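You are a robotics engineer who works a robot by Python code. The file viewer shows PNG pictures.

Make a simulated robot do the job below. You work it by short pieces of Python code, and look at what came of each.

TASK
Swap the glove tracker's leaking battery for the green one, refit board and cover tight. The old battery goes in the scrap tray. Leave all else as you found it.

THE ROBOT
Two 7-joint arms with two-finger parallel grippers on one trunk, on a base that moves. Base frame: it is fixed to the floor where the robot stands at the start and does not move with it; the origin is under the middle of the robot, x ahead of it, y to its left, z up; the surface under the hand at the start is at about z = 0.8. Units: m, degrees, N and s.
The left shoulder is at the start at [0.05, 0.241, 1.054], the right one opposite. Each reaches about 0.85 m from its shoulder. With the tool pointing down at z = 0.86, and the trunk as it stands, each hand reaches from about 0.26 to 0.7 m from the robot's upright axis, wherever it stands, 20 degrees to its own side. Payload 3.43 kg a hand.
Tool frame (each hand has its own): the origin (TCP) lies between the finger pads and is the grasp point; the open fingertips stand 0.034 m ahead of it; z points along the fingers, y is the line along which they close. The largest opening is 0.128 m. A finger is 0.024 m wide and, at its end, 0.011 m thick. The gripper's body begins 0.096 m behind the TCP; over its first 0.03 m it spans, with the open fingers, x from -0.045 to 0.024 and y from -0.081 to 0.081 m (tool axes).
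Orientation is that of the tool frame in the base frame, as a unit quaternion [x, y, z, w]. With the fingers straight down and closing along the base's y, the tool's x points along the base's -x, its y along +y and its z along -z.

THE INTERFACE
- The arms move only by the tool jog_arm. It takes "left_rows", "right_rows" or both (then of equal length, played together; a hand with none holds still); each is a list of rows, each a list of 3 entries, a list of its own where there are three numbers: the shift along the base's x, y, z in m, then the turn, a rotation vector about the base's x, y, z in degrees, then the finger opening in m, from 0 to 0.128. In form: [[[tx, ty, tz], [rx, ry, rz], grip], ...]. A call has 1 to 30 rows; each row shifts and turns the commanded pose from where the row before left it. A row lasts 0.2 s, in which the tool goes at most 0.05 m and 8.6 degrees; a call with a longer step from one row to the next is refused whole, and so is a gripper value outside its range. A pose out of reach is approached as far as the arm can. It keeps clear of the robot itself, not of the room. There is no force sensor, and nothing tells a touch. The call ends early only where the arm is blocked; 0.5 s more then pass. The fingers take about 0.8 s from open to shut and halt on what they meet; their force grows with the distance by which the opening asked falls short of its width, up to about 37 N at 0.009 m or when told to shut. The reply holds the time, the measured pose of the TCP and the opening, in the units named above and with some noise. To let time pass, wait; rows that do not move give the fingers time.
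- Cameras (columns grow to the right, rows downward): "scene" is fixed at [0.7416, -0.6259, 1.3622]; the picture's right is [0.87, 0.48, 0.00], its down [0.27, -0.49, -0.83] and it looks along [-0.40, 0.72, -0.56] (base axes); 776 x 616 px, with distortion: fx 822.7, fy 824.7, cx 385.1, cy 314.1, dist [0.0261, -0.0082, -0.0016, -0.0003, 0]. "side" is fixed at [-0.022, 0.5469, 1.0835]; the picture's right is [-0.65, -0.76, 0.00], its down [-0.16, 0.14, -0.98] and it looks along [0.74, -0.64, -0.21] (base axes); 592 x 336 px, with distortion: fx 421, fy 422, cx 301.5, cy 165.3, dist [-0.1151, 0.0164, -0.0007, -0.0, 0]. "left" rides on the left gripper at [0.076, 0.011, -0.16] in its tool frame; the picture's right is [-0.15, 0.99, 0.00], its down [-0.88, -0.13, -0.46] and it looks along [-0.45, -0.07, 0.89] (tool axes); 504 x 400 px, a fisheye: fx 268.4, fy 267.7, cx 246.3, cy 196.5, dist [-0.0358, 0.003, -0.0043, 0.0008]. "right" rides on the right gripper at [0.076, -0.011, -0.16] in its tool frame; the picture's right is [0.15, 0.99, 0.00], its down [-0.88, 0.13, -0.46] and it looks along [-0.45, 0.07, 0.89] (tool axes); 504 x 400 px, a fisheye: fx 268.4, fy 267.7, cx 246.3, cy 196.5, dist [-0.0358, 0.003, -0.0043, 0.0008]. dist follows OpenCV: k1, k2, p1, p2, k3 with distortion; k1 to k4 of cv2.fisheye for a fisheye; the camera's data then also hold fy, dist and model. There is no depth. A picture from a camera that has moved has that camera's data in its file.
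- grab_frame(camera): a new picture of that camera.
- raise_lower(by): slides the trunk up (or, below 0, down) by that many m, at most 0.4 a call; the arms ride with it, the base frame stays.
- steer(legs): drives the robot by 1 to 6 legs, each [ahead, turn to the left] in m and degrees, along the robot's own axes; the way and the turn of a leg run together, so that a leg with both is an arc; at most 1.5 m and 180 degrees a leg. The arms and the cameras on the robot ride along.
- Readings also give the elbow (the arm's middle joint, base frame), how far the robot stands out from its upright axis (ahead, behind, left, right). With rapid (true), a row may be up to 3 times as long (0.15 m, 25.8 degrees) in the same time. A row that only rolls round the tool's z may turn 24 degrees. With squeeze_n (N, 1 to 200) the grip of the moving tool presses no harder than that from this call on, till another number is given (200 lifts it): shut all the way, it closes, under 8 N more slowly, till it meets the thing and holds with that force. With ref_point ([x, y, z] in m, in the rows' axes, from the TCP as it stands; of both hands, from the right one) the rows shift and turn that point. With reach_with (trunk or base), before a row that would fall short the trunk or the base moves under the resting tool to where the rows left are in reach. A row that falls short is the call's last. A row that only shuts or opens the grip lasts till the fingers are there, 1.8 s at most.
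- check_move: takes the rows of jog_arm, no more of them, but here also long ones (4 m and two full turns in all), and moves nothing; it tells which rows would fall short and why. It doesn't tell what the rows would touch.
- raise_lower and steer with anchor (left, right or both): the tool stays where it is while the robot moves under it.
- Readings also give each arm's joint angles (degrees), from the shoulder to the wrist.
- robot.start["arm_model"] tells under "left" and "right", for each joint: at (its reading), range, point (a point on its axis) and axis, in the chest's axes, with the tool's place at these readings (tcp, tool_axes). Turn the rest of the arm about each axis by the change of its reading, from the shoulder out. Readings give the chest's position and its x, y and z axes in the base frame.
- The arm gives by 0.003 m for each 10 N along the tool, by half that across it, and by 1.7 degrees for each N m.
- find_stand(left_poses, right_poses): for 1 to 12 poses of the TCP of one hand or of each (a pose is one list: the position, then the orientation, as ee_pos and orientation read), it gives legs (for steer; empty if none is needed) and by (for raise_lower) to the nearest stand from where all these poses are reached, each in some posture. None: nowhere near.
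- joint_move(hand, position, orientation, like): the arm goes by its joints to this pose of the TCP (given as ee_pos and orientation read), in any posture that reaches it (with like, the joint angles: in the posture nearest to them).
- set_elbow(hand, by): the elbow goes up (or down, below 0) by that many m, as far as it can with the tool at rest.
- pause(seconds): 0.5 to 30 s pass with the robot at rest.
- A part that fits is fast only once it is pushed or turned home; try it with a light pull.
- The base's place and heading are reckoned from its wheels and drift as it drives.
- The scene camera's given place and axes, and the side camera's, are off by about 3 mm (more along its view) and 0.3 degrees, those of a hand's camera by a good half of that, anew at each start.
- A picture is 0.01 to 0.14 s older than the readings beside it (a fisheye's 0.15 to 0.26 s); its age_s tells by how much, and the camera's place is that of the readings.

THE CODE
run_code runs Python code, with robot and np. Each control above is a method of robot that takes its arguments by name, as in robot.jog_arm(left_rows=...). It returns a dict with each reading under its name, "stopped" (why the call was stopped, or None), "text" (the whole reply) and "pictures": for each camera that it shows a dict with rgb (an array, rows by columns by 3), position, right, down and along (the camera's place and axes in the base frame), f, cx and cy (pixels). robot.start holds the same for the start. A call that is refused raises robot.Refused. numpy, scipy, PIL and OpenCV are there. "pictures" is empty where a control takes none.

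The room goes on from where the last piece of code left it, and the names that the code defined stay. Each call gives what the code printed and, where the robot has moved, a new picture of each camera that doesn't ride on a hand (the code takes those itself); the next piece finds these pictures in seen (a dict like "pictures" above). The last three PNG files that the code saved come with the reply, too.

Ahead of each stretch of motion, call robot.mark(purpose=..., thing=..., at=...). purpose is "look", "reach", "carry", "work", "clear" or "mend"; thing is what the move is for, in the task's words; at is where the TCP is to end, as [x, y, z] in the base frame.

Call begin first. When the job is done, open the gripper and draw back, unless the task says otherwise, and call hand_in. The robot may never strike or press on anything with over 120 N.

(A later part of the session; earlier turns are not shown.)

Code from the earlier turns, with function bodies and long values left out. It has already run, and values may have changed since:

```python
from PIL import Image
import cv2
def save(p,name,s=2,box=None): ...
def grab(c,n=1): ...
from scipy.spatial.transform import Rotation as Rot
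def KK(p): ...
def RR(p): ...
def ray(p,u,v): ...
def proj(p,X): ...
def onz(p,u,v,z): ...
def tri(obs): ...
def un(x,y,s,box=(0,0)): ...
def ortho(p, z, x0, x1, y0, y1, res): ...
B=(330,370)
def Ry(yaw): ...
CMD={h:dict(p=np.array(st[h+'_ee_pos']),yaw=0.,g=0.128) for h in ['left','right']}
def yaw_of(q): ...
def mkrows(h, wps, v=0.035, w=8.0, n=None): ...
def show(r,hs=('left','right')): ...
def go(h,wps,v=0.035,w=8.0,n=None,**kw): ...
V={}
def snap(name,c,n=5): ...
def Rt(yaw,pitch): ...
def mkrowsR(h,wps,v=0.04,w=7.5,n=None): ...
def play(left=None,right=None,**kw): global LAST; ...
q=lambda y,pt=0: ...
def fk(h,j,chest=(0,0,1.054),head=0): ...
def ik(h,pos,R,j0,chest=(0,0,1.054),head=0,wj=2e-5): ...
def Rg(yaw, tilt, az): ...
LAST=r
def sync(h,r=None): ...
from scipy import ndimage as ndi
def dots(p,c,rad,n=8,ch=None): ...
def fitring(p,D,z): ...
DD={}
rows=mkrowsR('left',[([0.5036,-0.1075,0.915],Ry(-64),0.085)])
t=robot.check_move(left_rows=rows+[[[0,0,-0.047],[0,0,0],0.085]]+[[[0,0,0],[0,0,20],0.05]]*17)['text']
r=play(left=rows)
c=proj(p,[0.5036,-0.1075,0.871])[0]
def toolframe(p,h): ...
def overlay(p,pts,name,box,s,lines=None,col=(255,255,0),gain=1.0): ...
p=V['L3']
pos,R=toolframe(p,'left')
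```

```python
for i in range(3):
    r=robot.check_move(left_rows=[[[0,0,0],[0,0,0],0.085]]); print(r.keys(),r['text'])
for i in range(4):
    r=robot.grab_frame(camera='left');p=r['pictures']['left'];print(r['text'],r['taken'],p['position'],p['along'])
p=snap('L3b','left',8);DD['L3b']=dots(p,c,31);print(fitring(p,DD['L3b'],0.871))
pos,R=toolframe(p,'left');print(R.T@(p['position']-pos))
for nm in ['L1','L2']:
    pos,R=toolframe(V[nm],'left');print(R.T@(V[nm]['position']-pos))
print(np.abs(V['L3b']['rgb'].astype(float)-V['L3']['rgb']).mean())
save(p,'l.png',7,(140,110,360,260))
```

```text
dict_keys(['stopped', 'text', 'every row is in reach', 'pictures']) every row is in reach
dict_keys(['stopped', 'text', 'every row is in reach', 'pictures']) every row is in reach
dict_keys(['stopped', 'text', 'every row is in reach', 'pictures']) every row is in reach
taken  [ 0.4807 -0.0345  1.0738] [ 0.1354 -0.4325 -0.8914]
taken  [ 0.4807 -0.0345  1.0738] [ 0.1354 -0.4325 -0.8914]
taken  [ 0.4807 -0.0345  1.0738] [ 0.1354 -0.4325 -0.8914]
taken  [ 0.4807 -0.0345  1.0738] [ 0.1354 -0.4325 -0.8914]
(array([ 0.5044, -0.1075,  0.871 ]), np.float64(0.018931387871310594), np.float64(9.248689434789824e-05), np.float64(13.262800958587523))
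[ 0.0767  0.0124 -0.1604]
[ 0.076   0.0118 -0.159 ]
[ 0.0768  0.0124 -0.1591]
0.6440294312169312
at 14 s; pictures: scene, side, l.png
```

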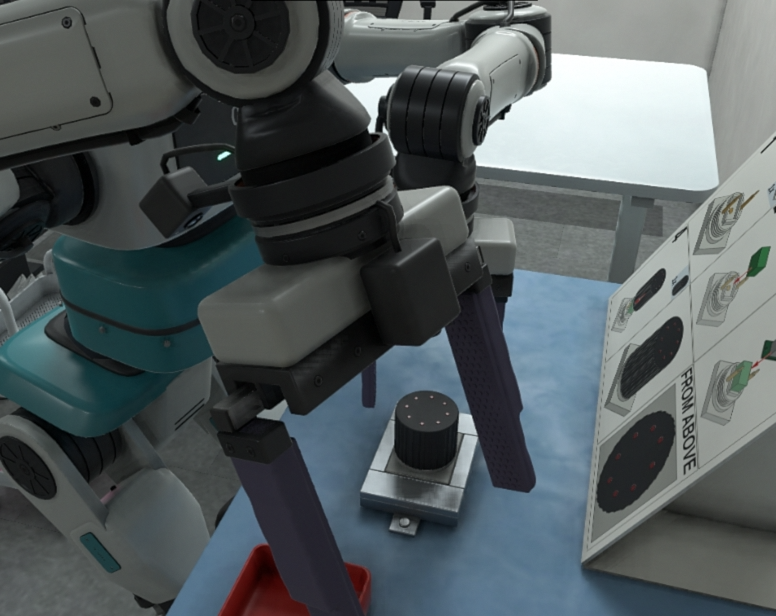

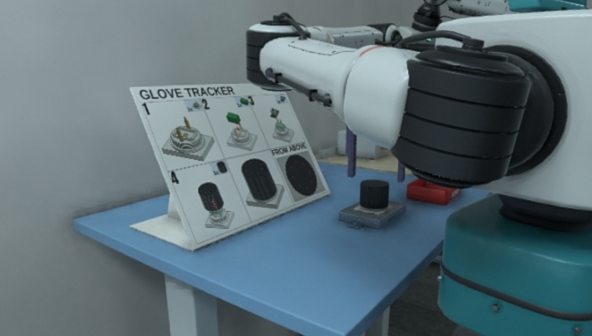

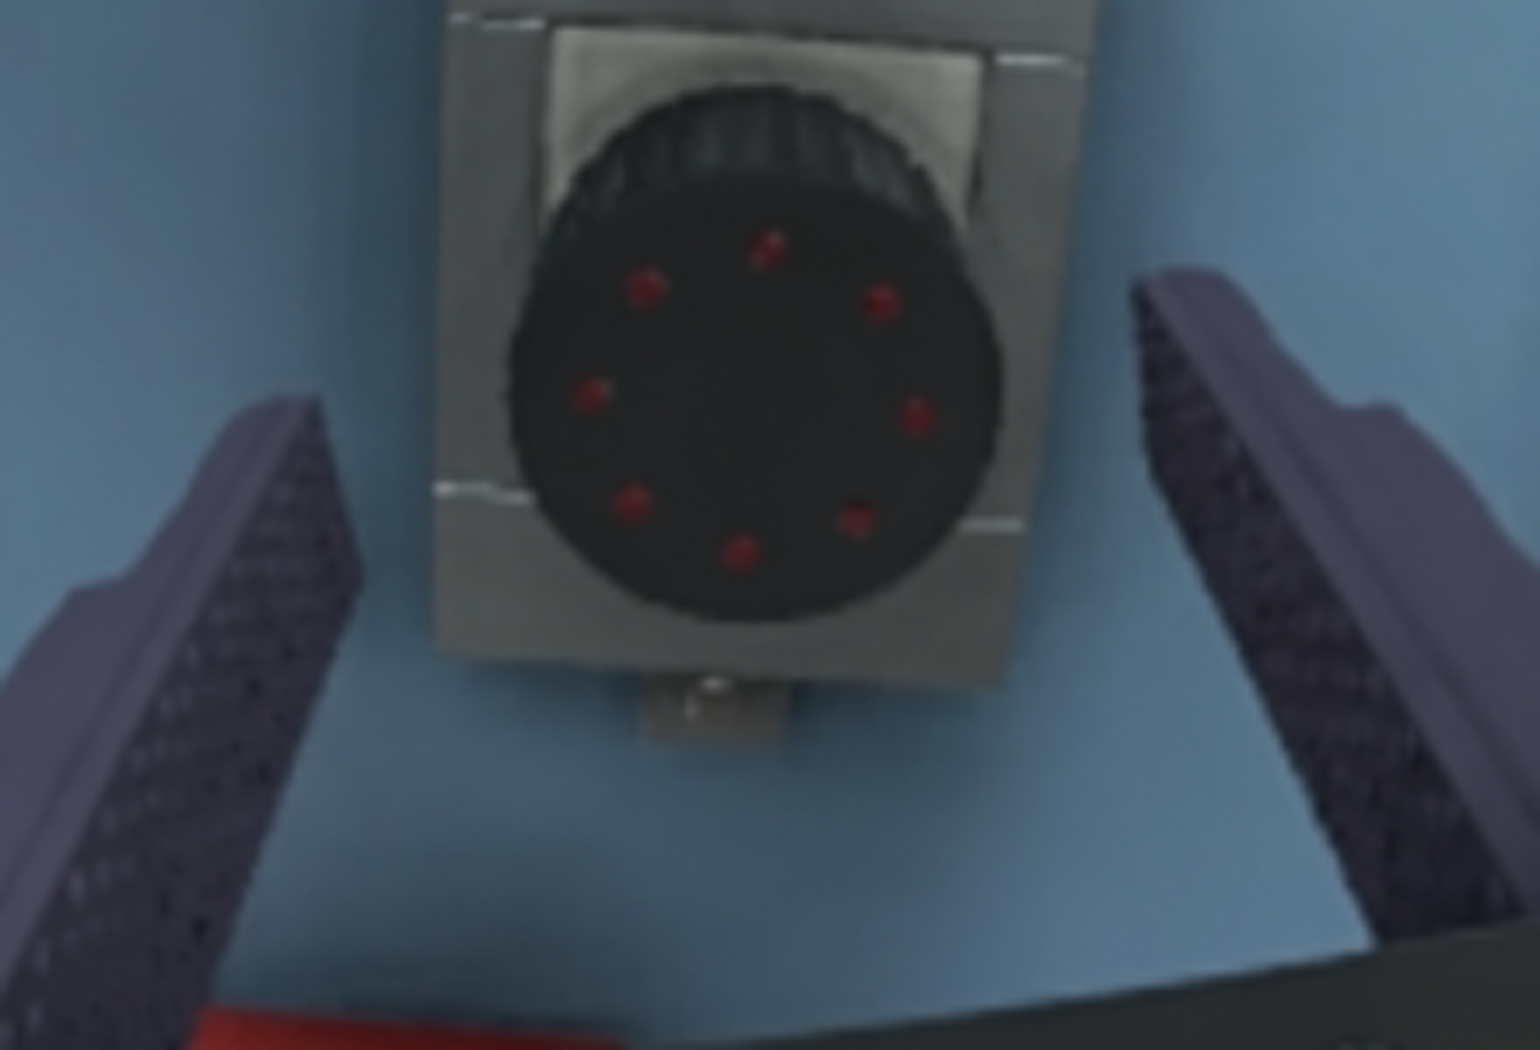

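```python
CMD['left']['p']=np.array([0.5026,-0.1086,0.9135])
CAP=np.array([0.5041,-0.1075])
def hold(h,n,g=None): return [[[0,0,0],[0,0,0],CMD[h]['g'] if g is None else g]]*n
robot.mark(purpose='reach',thing='cover',at=[*CAP,0.868])
play(left=mkrowsR('left',[([*CAP,0.868],Ry(-64),0.074)],v=0.018))
r=play(left=hold('left',1,0.0))
p=snap('L4','left',6);save(p,'l.png',2.5)
c=proj(p,[*CAP,0.871])[0];DD['L4']=dots(p,c,40)
for z in (0.869,0.871,0.873): print(fitring(p,DD['L4'],z))
```

```text
t 15.2 stopped None chest [0.0949, 0.0012, 1.0538]
  left [0.5057, -0.1067, 0.868] yaw/tilt [-64.01   0.16] w 0.0787 cmd [ 0.5041 -0.1075  0.868 ] -64.0 j [96.0, -6.2, -87.6, 76.5, -84.6, 93.3, -161.0]
t 16.5 stopped None chest [0.0949, 0.0012, 1.0538]
  left [0.5057, -0.1067, 0.8679] yaw/tilt [-64.01   0.16] w 0.0564 cmd [ 0.5041 -0.1075  0.868 ] -64.0 j [96.0, -6.2, -87.6, 76.5, -84.6, 93.3, -161.0]
(array([ 0.5055, -0.109 ,  0.869 ]), np.float64(0.01914088714039054), np.float64(0.00012346975352358017), np.float64(13.541061134130608))
(array([ 0.5052, -0.108 ,  0.871 ]), np.float64(0.018901326600460747), np.float64(0.00012192444997510627), np.float64(13.541061134130615))
(array([ 0.5049, -0.1071,  0.873 ]), np.float64(0.018661766060530938), np.float64(0.00012037914642662303), np.float64(13.541061134130459))
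at 17 s; pictures: scene, side, l.png
```

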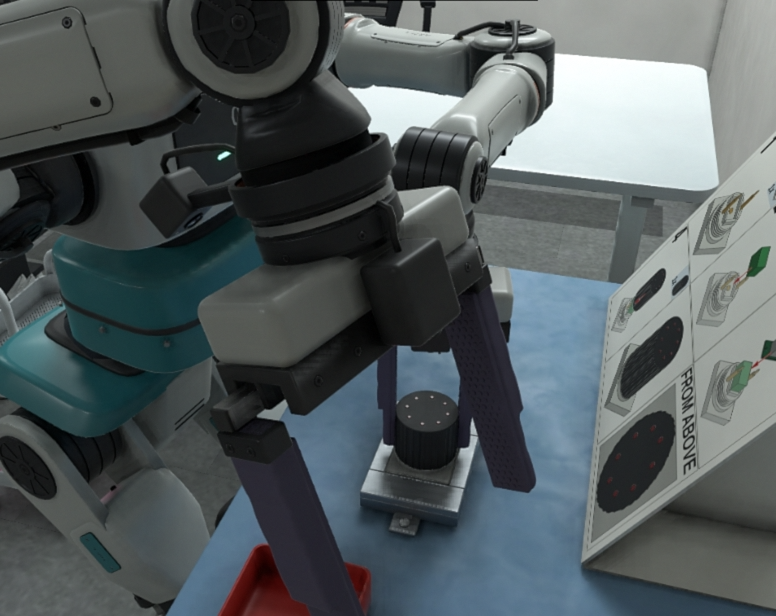

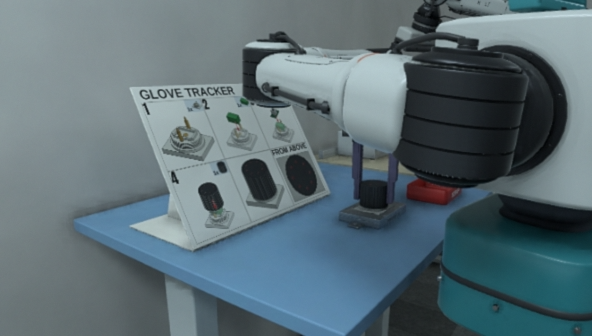

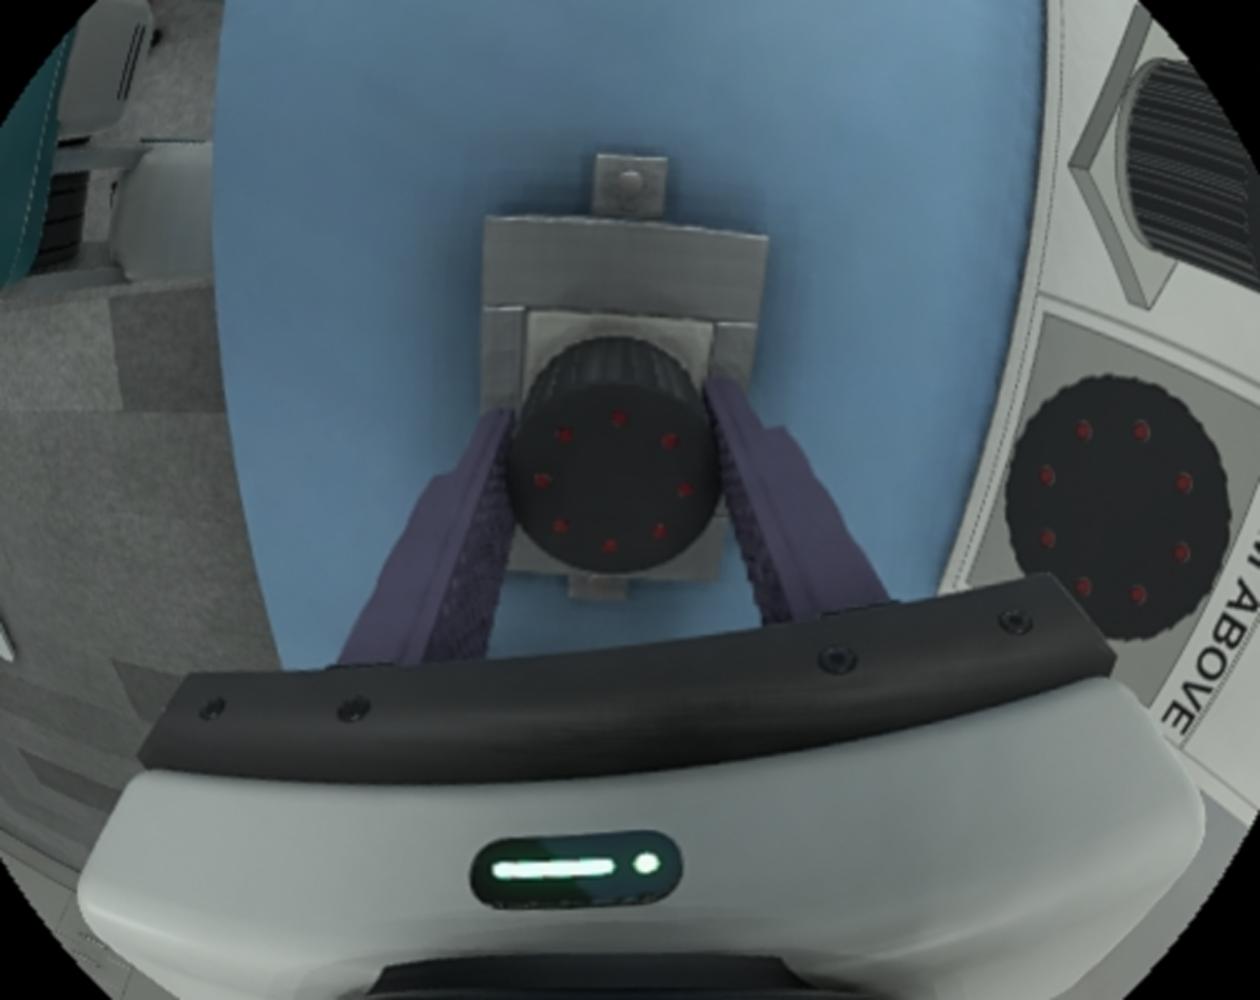

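```python
def roll(h,deg,step=16,g=0.0):
    n=int(np.ceil(abs(deg)/step))+1; wt=np.ones(n);wt[0]=wt[-1]=0.5
    return [[[0,0,0],[0,0,float(deg*a/wt.sum())],g] for a in wt]
robot.mark(purpose='work',thing='cover',at=[*CAP,0.869])
r=play(left=[[[-0.0007,-0.0008,0.0003],[0,0,5],0.0]]+roll('left',165,15))
p=snap('L5','left',6);save(p,'l.png',2.5)
DD['L5']=dots(p,DD['L4'].mean(0),40);print(np.sort(DD['L5'],0)-np.sort(DD['L4'],0))
for z in (0.871,0.873,0.875): print(fitring(p,DD['L5'],z))
p=snap('sc5','scene',4);save(p,'b.png',5,(330,370,510,550))
```

```text
t 19.5 stopped None chest [0.0943, 0.0001, 1.0569]
  left [0.5041, -0.109, 0.8692] yaw/tilt [106.26   0.51] w 0.0564 cmd [ 0.5034 -0.1083  0.8683] 106.0 j [100.9, -6.1, -93.6, 76.9, -78.4, 87.3, 8.6]
[[ 0.4582 -0.3136]
 [-0.0327 -0.423 ]
 [-0.083   0.0303]
 [-0.6181  0.0305]
 [-0.0864 -0.1017]
 [-0.2274 -0.0395]
 [ 0.1503  0.1741]
 [-0.0124  0.2177]]
(array([ 0.506, -0.107,  0.871]), np.float64(0.018879541435293475), np.float64(0.00011957056272419456), np.float64(3.339435915119349))
(array([ 0.5061, -0.1079,  0.873 ]), np.float64(0.018640711056605384), np.float64(0.00011805796863534722), np.float64(3.3394359151194344))
(array([ 0.5062, -0.1089,  0.875 ]), np.float64(0.0184018806779173), np.float64(0.0001165453745464558), np.float64(3.339435915119381))
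at 20 s; pictures: scene, side, l.png, b.png
```

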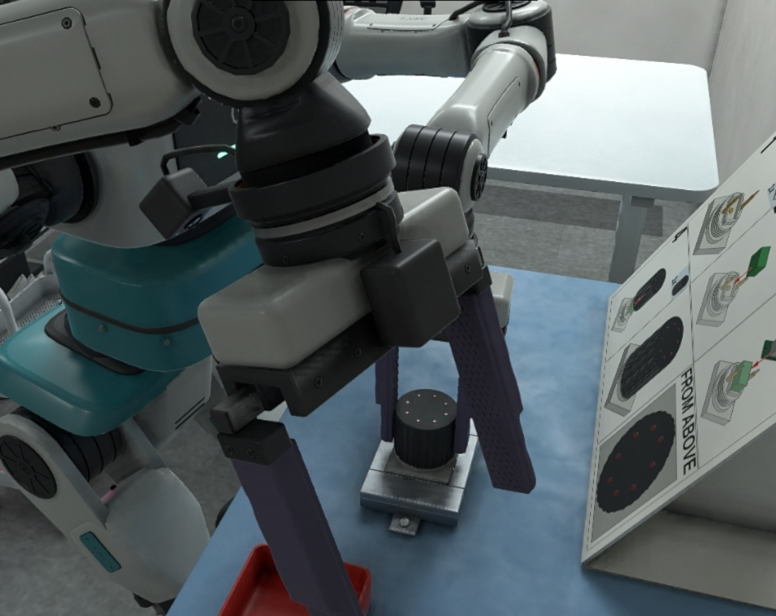

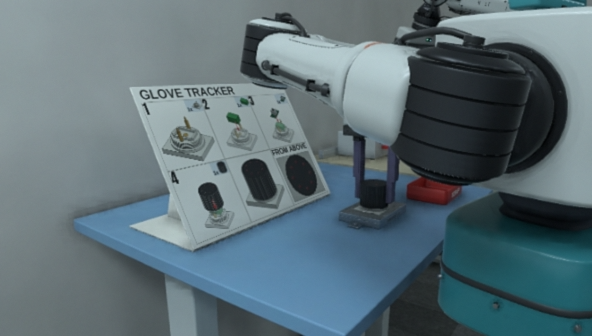

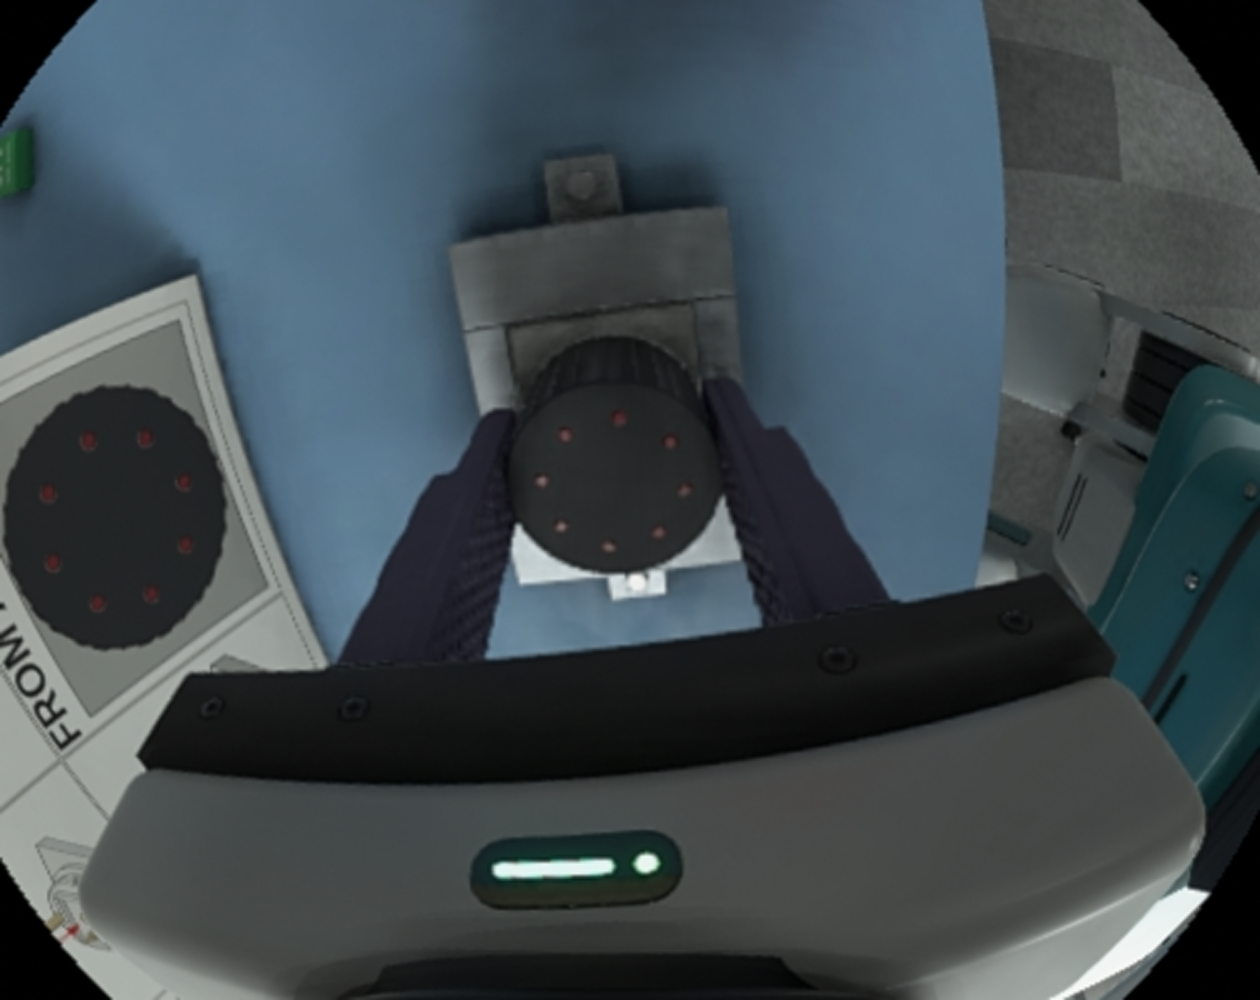

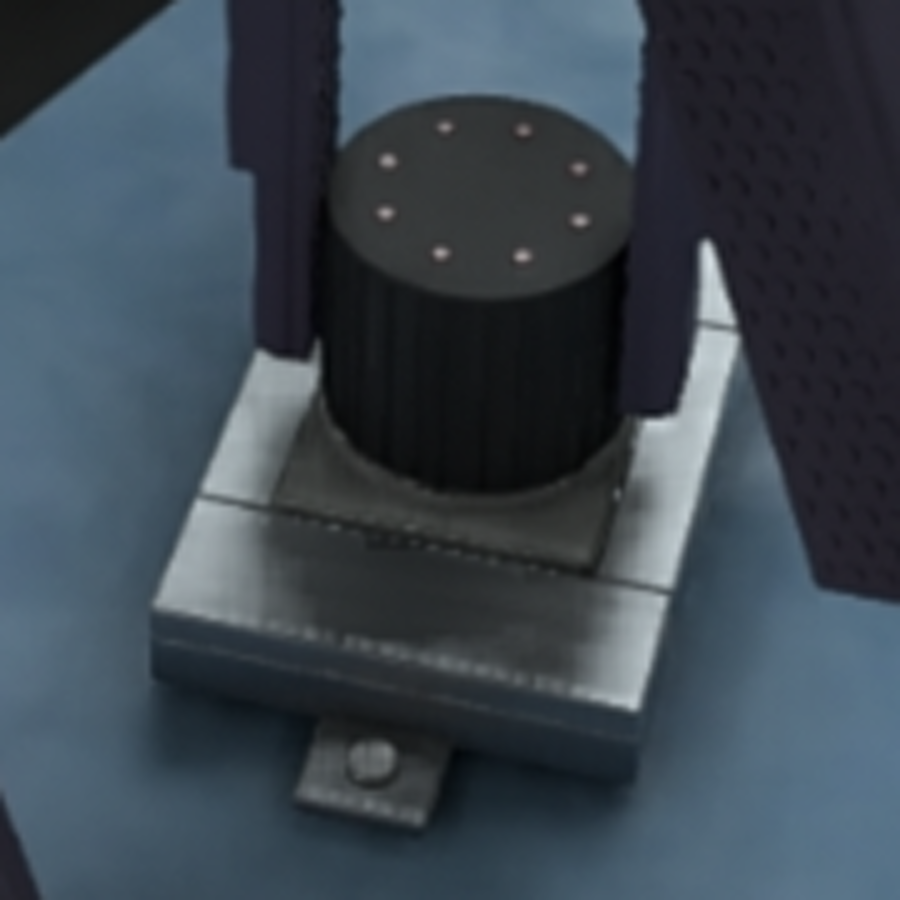

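```python
rows=[[[0.0003,0.0003,0.001],[0,0,6],0.0]]+roll('left',75,16)+[[[0,0,0.001],[0,0,6],0.0]]+roll('left',73,16)
print(robot.check_move(left_rows=rows)['text'])
r=play(left=rows)
p=snap('sc6','scene',4);a=overlay(p,None,None,(330,370,510,550),4)
r=play(left=[[[0,0,0.002],[0,0,0],0.0]]*2)
p=snap('sc7','scene',4);b=overlay(p,None,None,(330,370,510,550),4);Image.fromarray(np.hstack([a,b])).save('b.png')
p=snap('L7','left',6);save(p,'l.png',2.5)
DD['L7']=dots(p,DD['L4'].mean(0),40);print(DD['L7'].mean(0)-DD['L4'].mean(0))
```

```text
every row is in reach
t 22.7 stopped None chest [0.0943, 0.0002, 1.0569]
  left [0.505, -0.107, 0.871] yaw/tilt [-94.13   0.47] w 0.0564 cmd [ 0.5037 -0.108   0.8703] 266.0 j [110.1, -8.0, -104.2, 76.4, -66.7, 79.6, 165.6]
t 23.6 stopped None chest [0.0945, 0.0003, 1.0569]
  left [0.5042, -0.1072, 0.875] yaw/tilt [-94.13   0.47] w 0.0564 cmd [ 0.5037 -0.108   0.8743] 266.0 j [110.4, -8.0, -103.9, 76.2, -66.4, 80.0, 165.5]
[-0.1263 -0.0039]
at 24 s; pictures: scene, side, b.png, l.png
```

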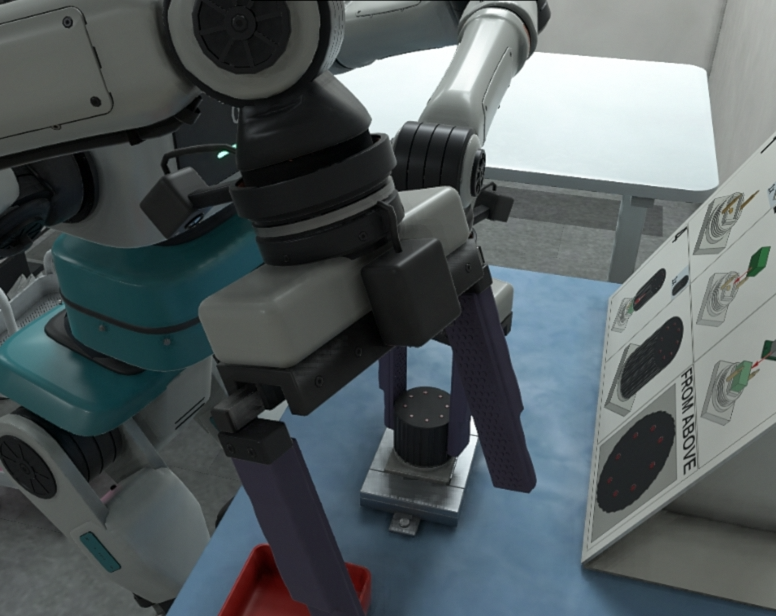

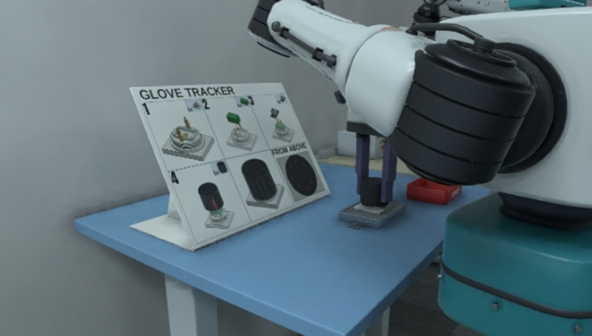

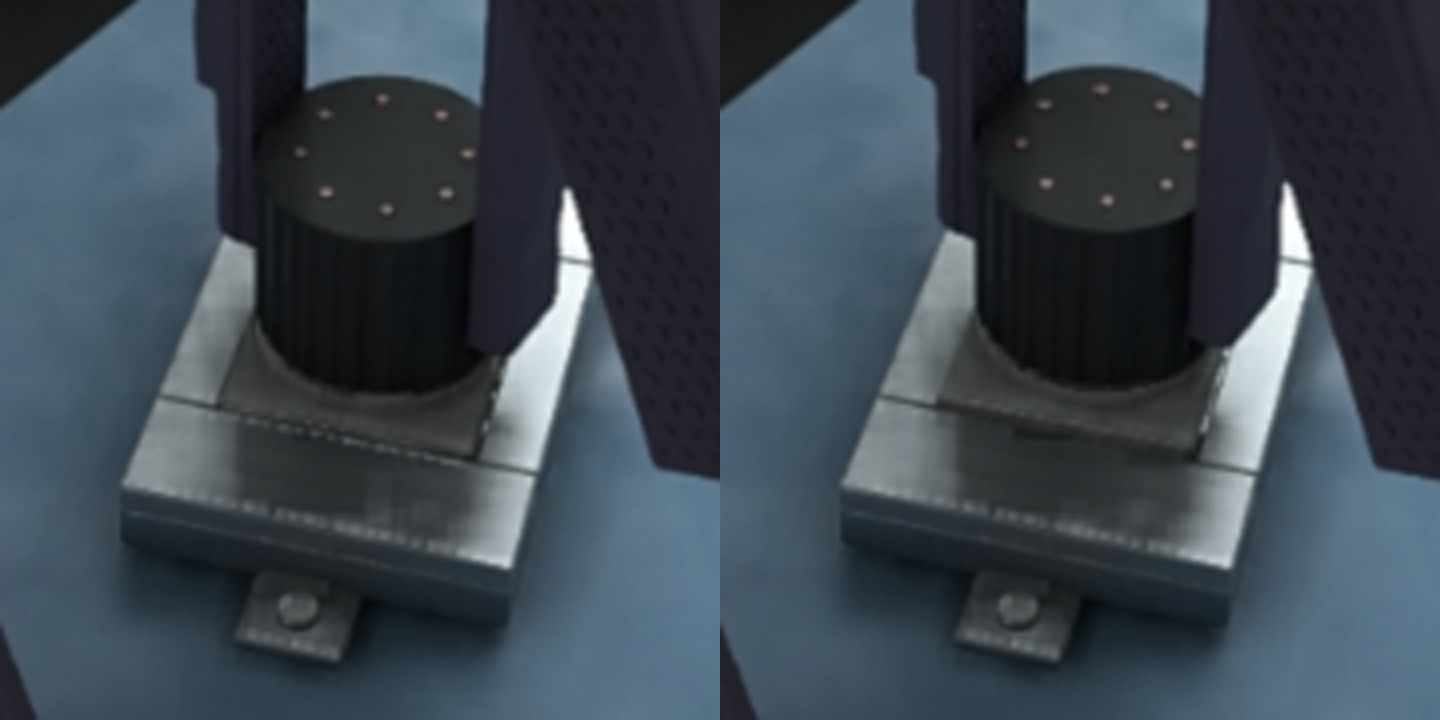

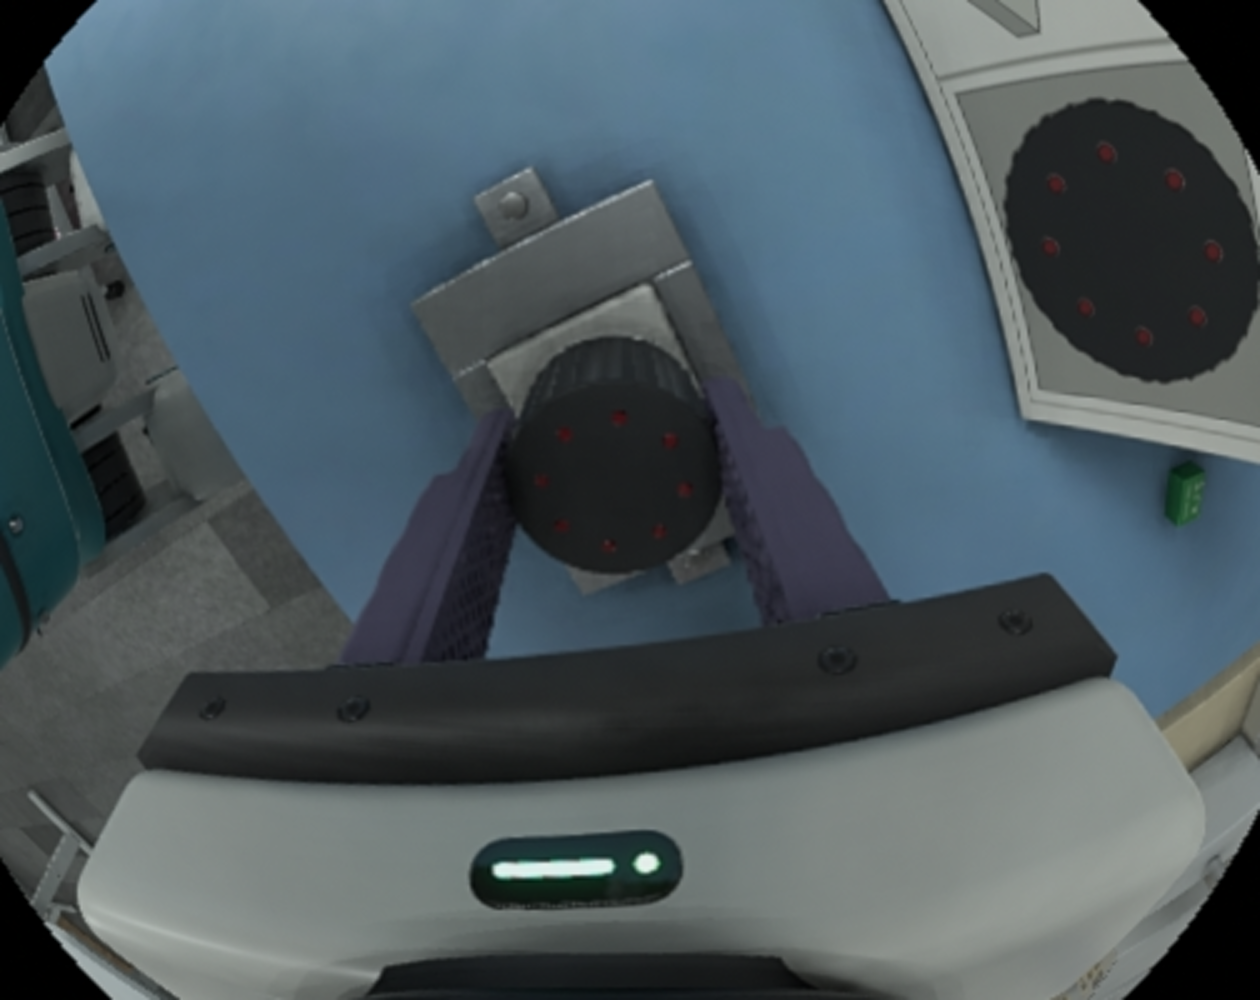

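```python
robot.mark(purpose='work',thing='cover',at=[*CAP,0.871])
play(left=[[[0,0,-0.0022],[0,0,0],0.0]]*2)
rows=hold('left',1,0.076)+roll('left',-330,23,0.076)
print(robot.check_move(left_rows=rows)['text'])
r=play(left=rows)
p=snap('L8','left',6);save(p,'l.png',2.5)
DD['L8']=dots(p,DD['L4'].mean(0),40)
for z in (0.871,0.874,0.877): print(fitring(p,DD['L8'],z))
p=snap('sc8','scene',4);save(p,'b.png',5,(330,370,510,550))
```

```text
t 24.2 stopped None chest [0.0943, 0.0005, 1.057]
  left [0.5049, -0.1084, 0.8733] yaw/tilt [-94.13   0.36] w 0.0564 cmd [ 0.5037 -0.108   0.8699] 266.0 j [110.1, -8.0, -104.1, 76.2, -66.6, 79.7, 165.4]
every row is in reach
t 28.4 stopped None chest [0.0941, 0.0002, 1.0569]
  left [0.5042, -0.107, 0.8718] yaw/tilt [-64.17   0.34] w 0.0754 cmd [ 0.5037 -0.108   0.8699] -64.0 j [95.5, -6.4, -87.0, 76.3, -85.1, 93.8, -161.1]
(array([ 0.5053, -0.1081,  0.871 ]), np.float64(0.019145147357480033), np.float64(0.00010616635256955996), np.float64(25.38517825313582))
(array([ 0.5048, -0.1067,  0.874 ]), np.float64(0.018784598443026546), np.float64(0.00010416698623116578), np.float64(25.3851782531357))
(array([ 0.5044, -0.1053,  0.877 ]), np.float64(0.01842404952857306), np.float64(0.00010216761989276552), np.float64(25.38517825313563))
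at 28 s; pictures: scene, side, l.png, b.png
```

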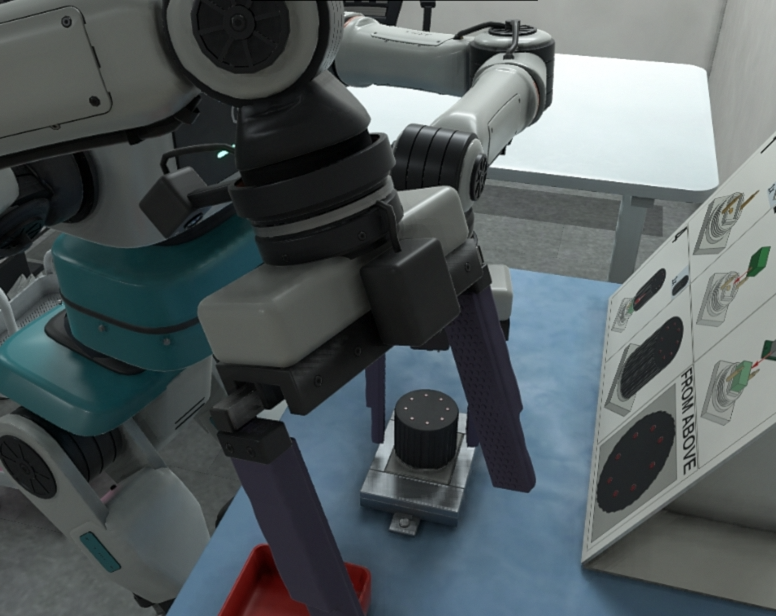

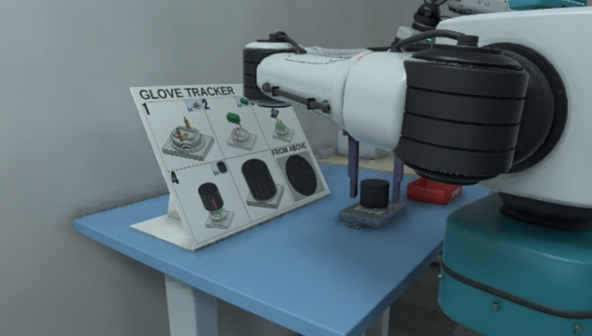

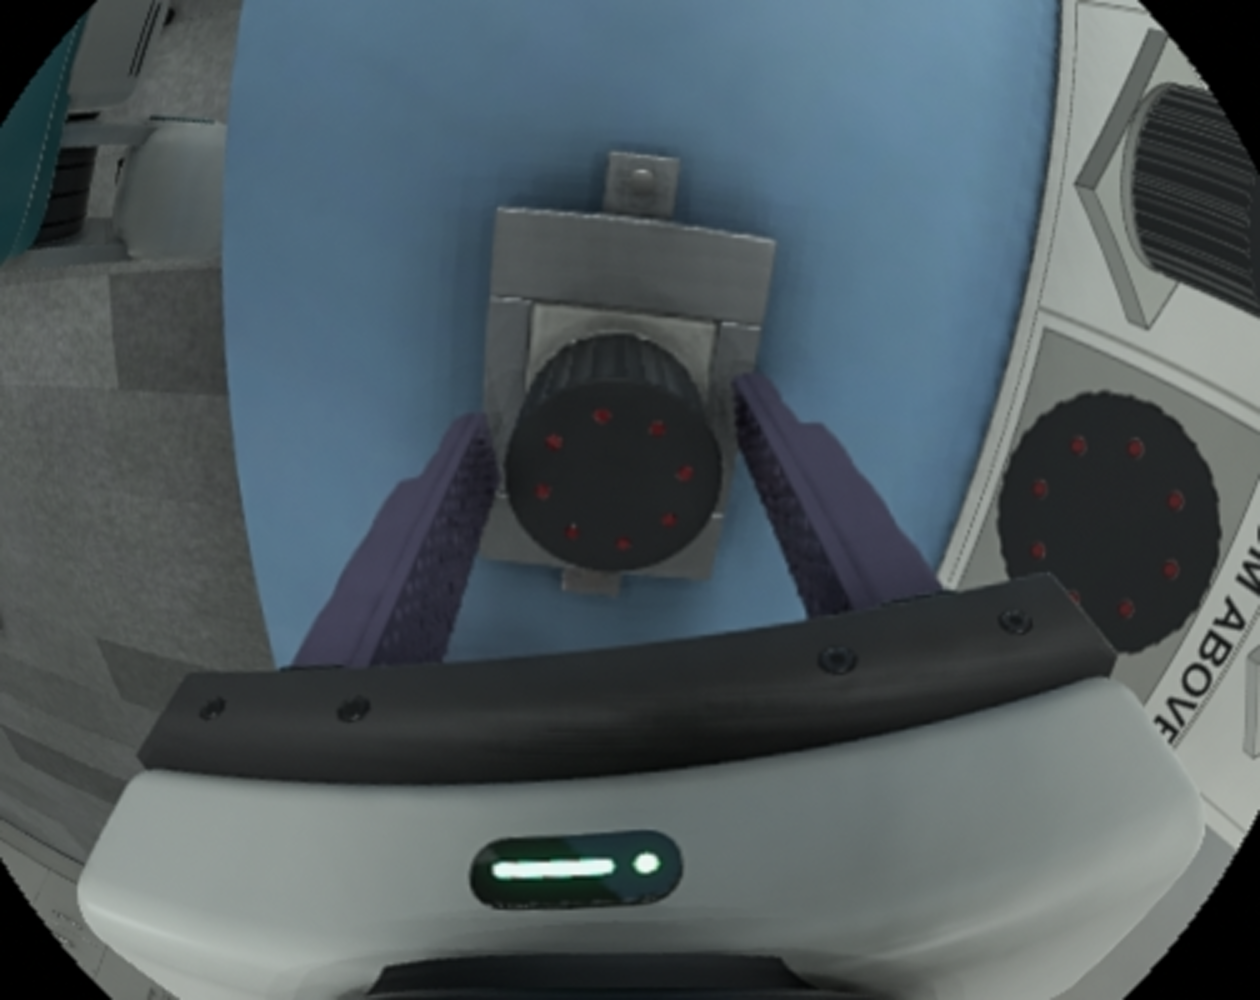

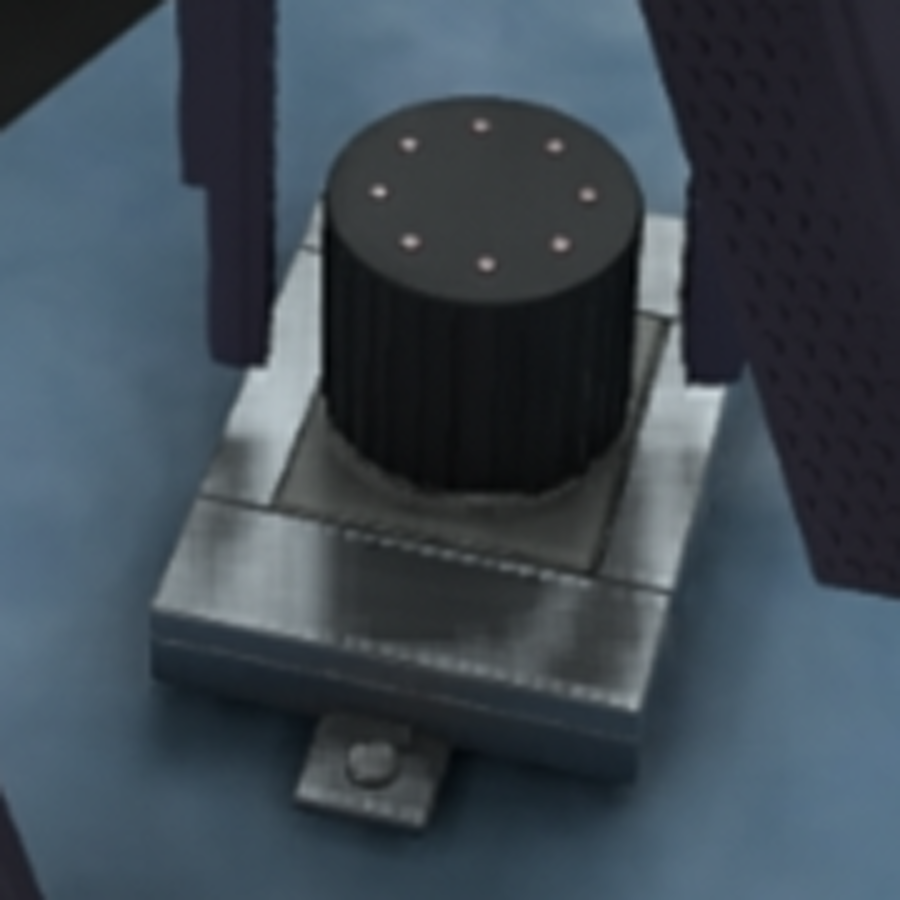

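```python
for i in range(3):
    p=grab('left',1);print(p['age_s'],fitring(p,dots(p,DD['L4'].mean(0),40),0.873))
D=dots(V['sc8'],un(486,195,5,B),26,ch=0.66);print(D.mean(0)-DD['scene0'].mean(0),fitring(V['sc8'],D,0.873), proj(V['sc8'],[0.5,-0.111,0.872])-proj(V['sc8'],[0.5,-0.111,0.871]))
r=play(left=hold('left',1,0.0))
p=snap('L9','left',3);DD['L9']=dots(p,DD['L4'].mean(0),40);print(fitring(p,DD['L9'],0.873))
rows=roll('left',165,20)+[[[0,0,0.0012],[0,0,6],0.0]]
rows=[[[0,0,0],[0,0,a],0.0] for a in [10]+[20]*7+[14]]+[[[0,0,0.0015],[0,0,8],0.0]]+[[[0,0,0],[0,0,a],0.0] for a in [14]+[20]*6+[14,10]]
print(sum(a[1][2] for a in rows),robot.check_move(left_rows=rows)['text'])
r=play(left=rows+[[[0,0,0.0015],[0,0,0],0.0]]*2+hold('left',2))
p=snap('sc10','scene',4);save(p,'b.png',6,(350,370,500,520))
p=snap('L10','left',6);save(p,'l.png',2.5)
```

```text
0.207 (array([ 0.505 , -0.1072,  0.873 ]), np.float64(0.01890917657660094), np.float64(9.853933074518276e-05), np.float64(25.370789300202198))
0.207 (array([ 0.505 , -0.1072,  0.873 ]), np.float64(0.018903267384754764), np.float64(0.00011530222683255338), np.float64(25.369437036474906))
0.207 (array([ 0.505 , -0.1072,  0.873 ]), np.float64(0.018900186966564925), np.float64(0.00010168190724160147), np.float64(25.366123973988564))
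[-0.2908 -1.327 ] (array([ 0.4993, -0.112 ,  0.873 ]), np.float64(0.018909824384392662), np.float64(5.9365304377506115e-05), np.float64(27.786633129897147)) [[ 0.0319 -0.8425]]
t 29.6 stopped None chest [0.0942, 0.0003, 1.0569]
  left [0.5038, -0.1068, 0.8712] yaw/tilt [-64.17   0.34] w 0.0568 cmd [ 0.5037 -0.108   0.8699] -64.0 j [95.5, -6.3, -86.9, 76.5, -85.1, 93.8, -161.1]
(array([ 0.5041, -0.1071,  0.873 ]), np.float64(0.0187765166485758), np.float64(0.00011108274185741119), np.float64(27.984960015201093))
330 every row is in reach
t 34.5 stopped None chest [0.095, 0.0011, 1.0539]
  left [0.5059, -0.1066, 0.8739] yaw/tilt [-93.97   0.26] w 0.0568 cmd [ 0.5037 -0.108   0.8744] 266.0 j [110.9, -7.8, -104.3, 76.1, -65.3, 79.6, 165.0]
at 34 s; pictures: scene, side, b.png, l.png
```

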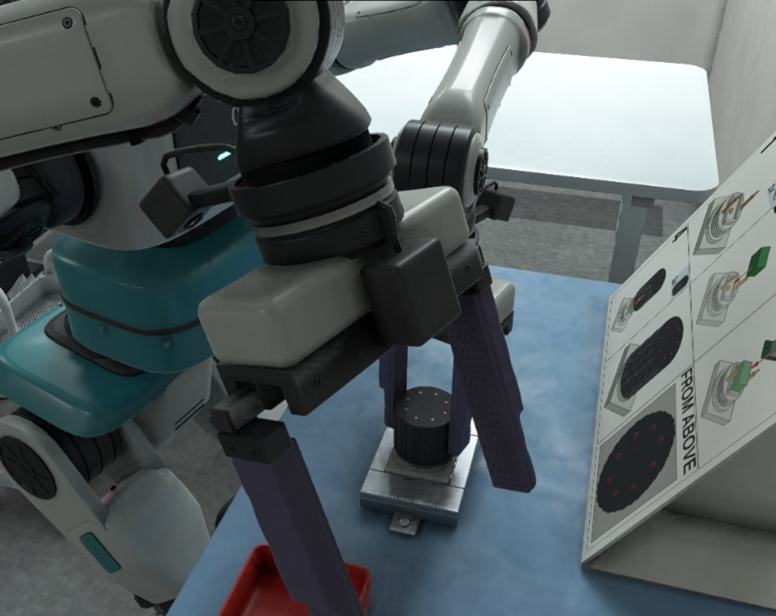

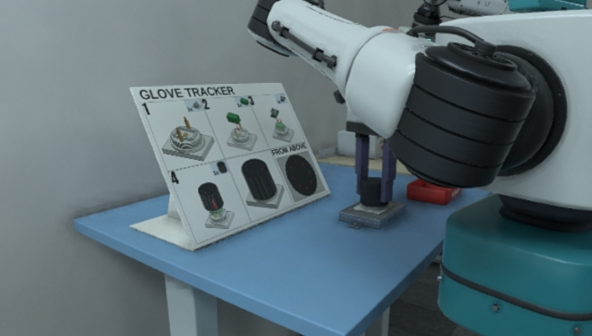

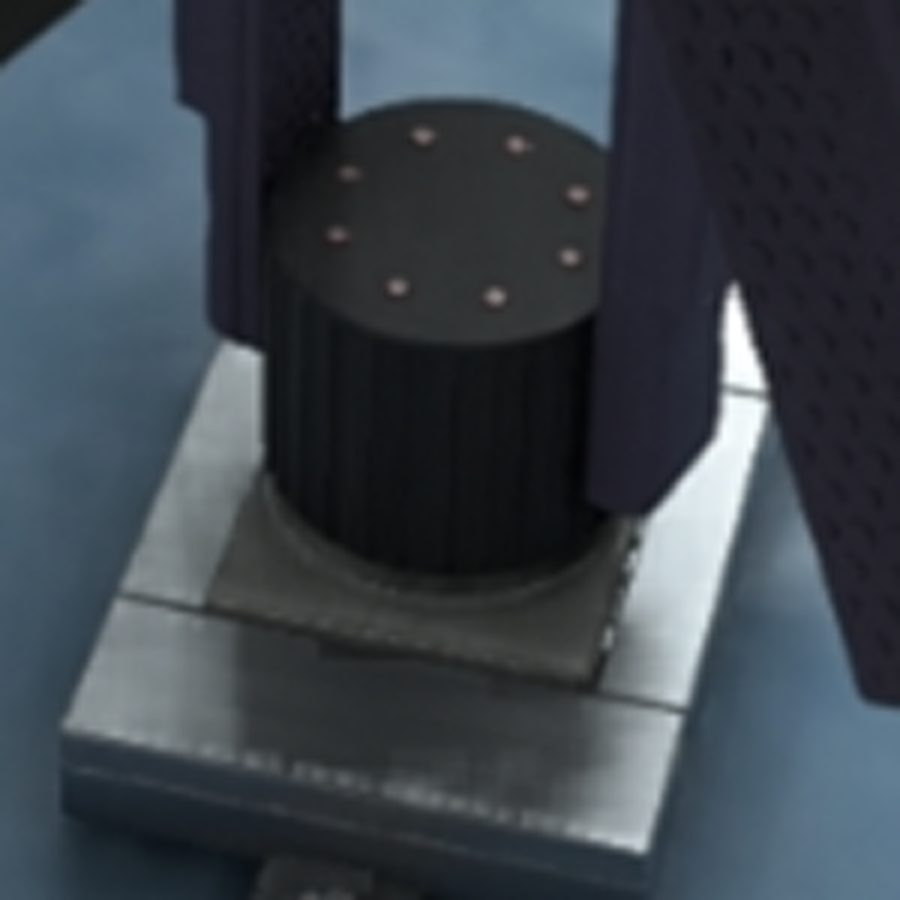

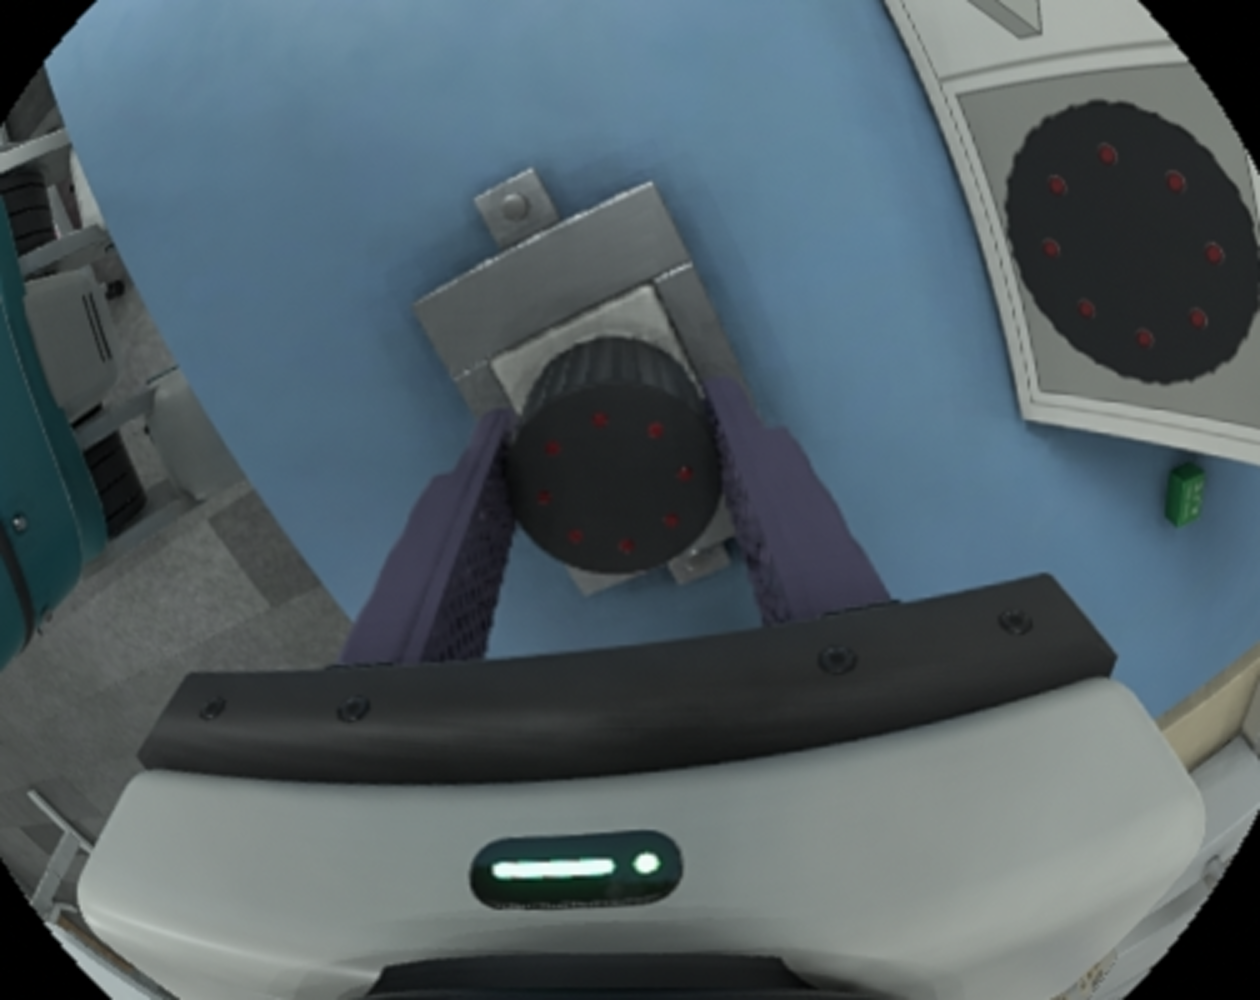

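```python
V['sc10']=grab('scene',10)
ims=[overlay(V[k],None,None,(378,440,468,495),9,gain=1.8) for k in ['scene0','sc8','sc7','sc10']]
Image.fromarray(np.vstack([np.hstack(ims[:2]),np.hstack(ims[2:])])).save('b.png')
for k in ['sc5','sc6','sc7','sc8','sc10']:
    D=dots(V[k],un(486,190,5,B),26,ch=0.66);print(k,D.mean(0)-DD['scene0'].mean(0),fitring(V[k],D,0.873)[3])
save(grab('side',10),'s.png',12,(330,170,420,235))
```

```text
sc5 [-0.3792 -1.8755] 3.322042701950185
sc6 [-0.8493 -1.7106] 28.130524414435385
sc7 [-0.8056 -4.0461] 28.370924678516815
sc8 [-0.2908 -1.327 ] 27.786633129897147
sc10 [-0.5749 -4.2295] 43.27143476567325
at 34 s; pictures: b.png, s.png
```

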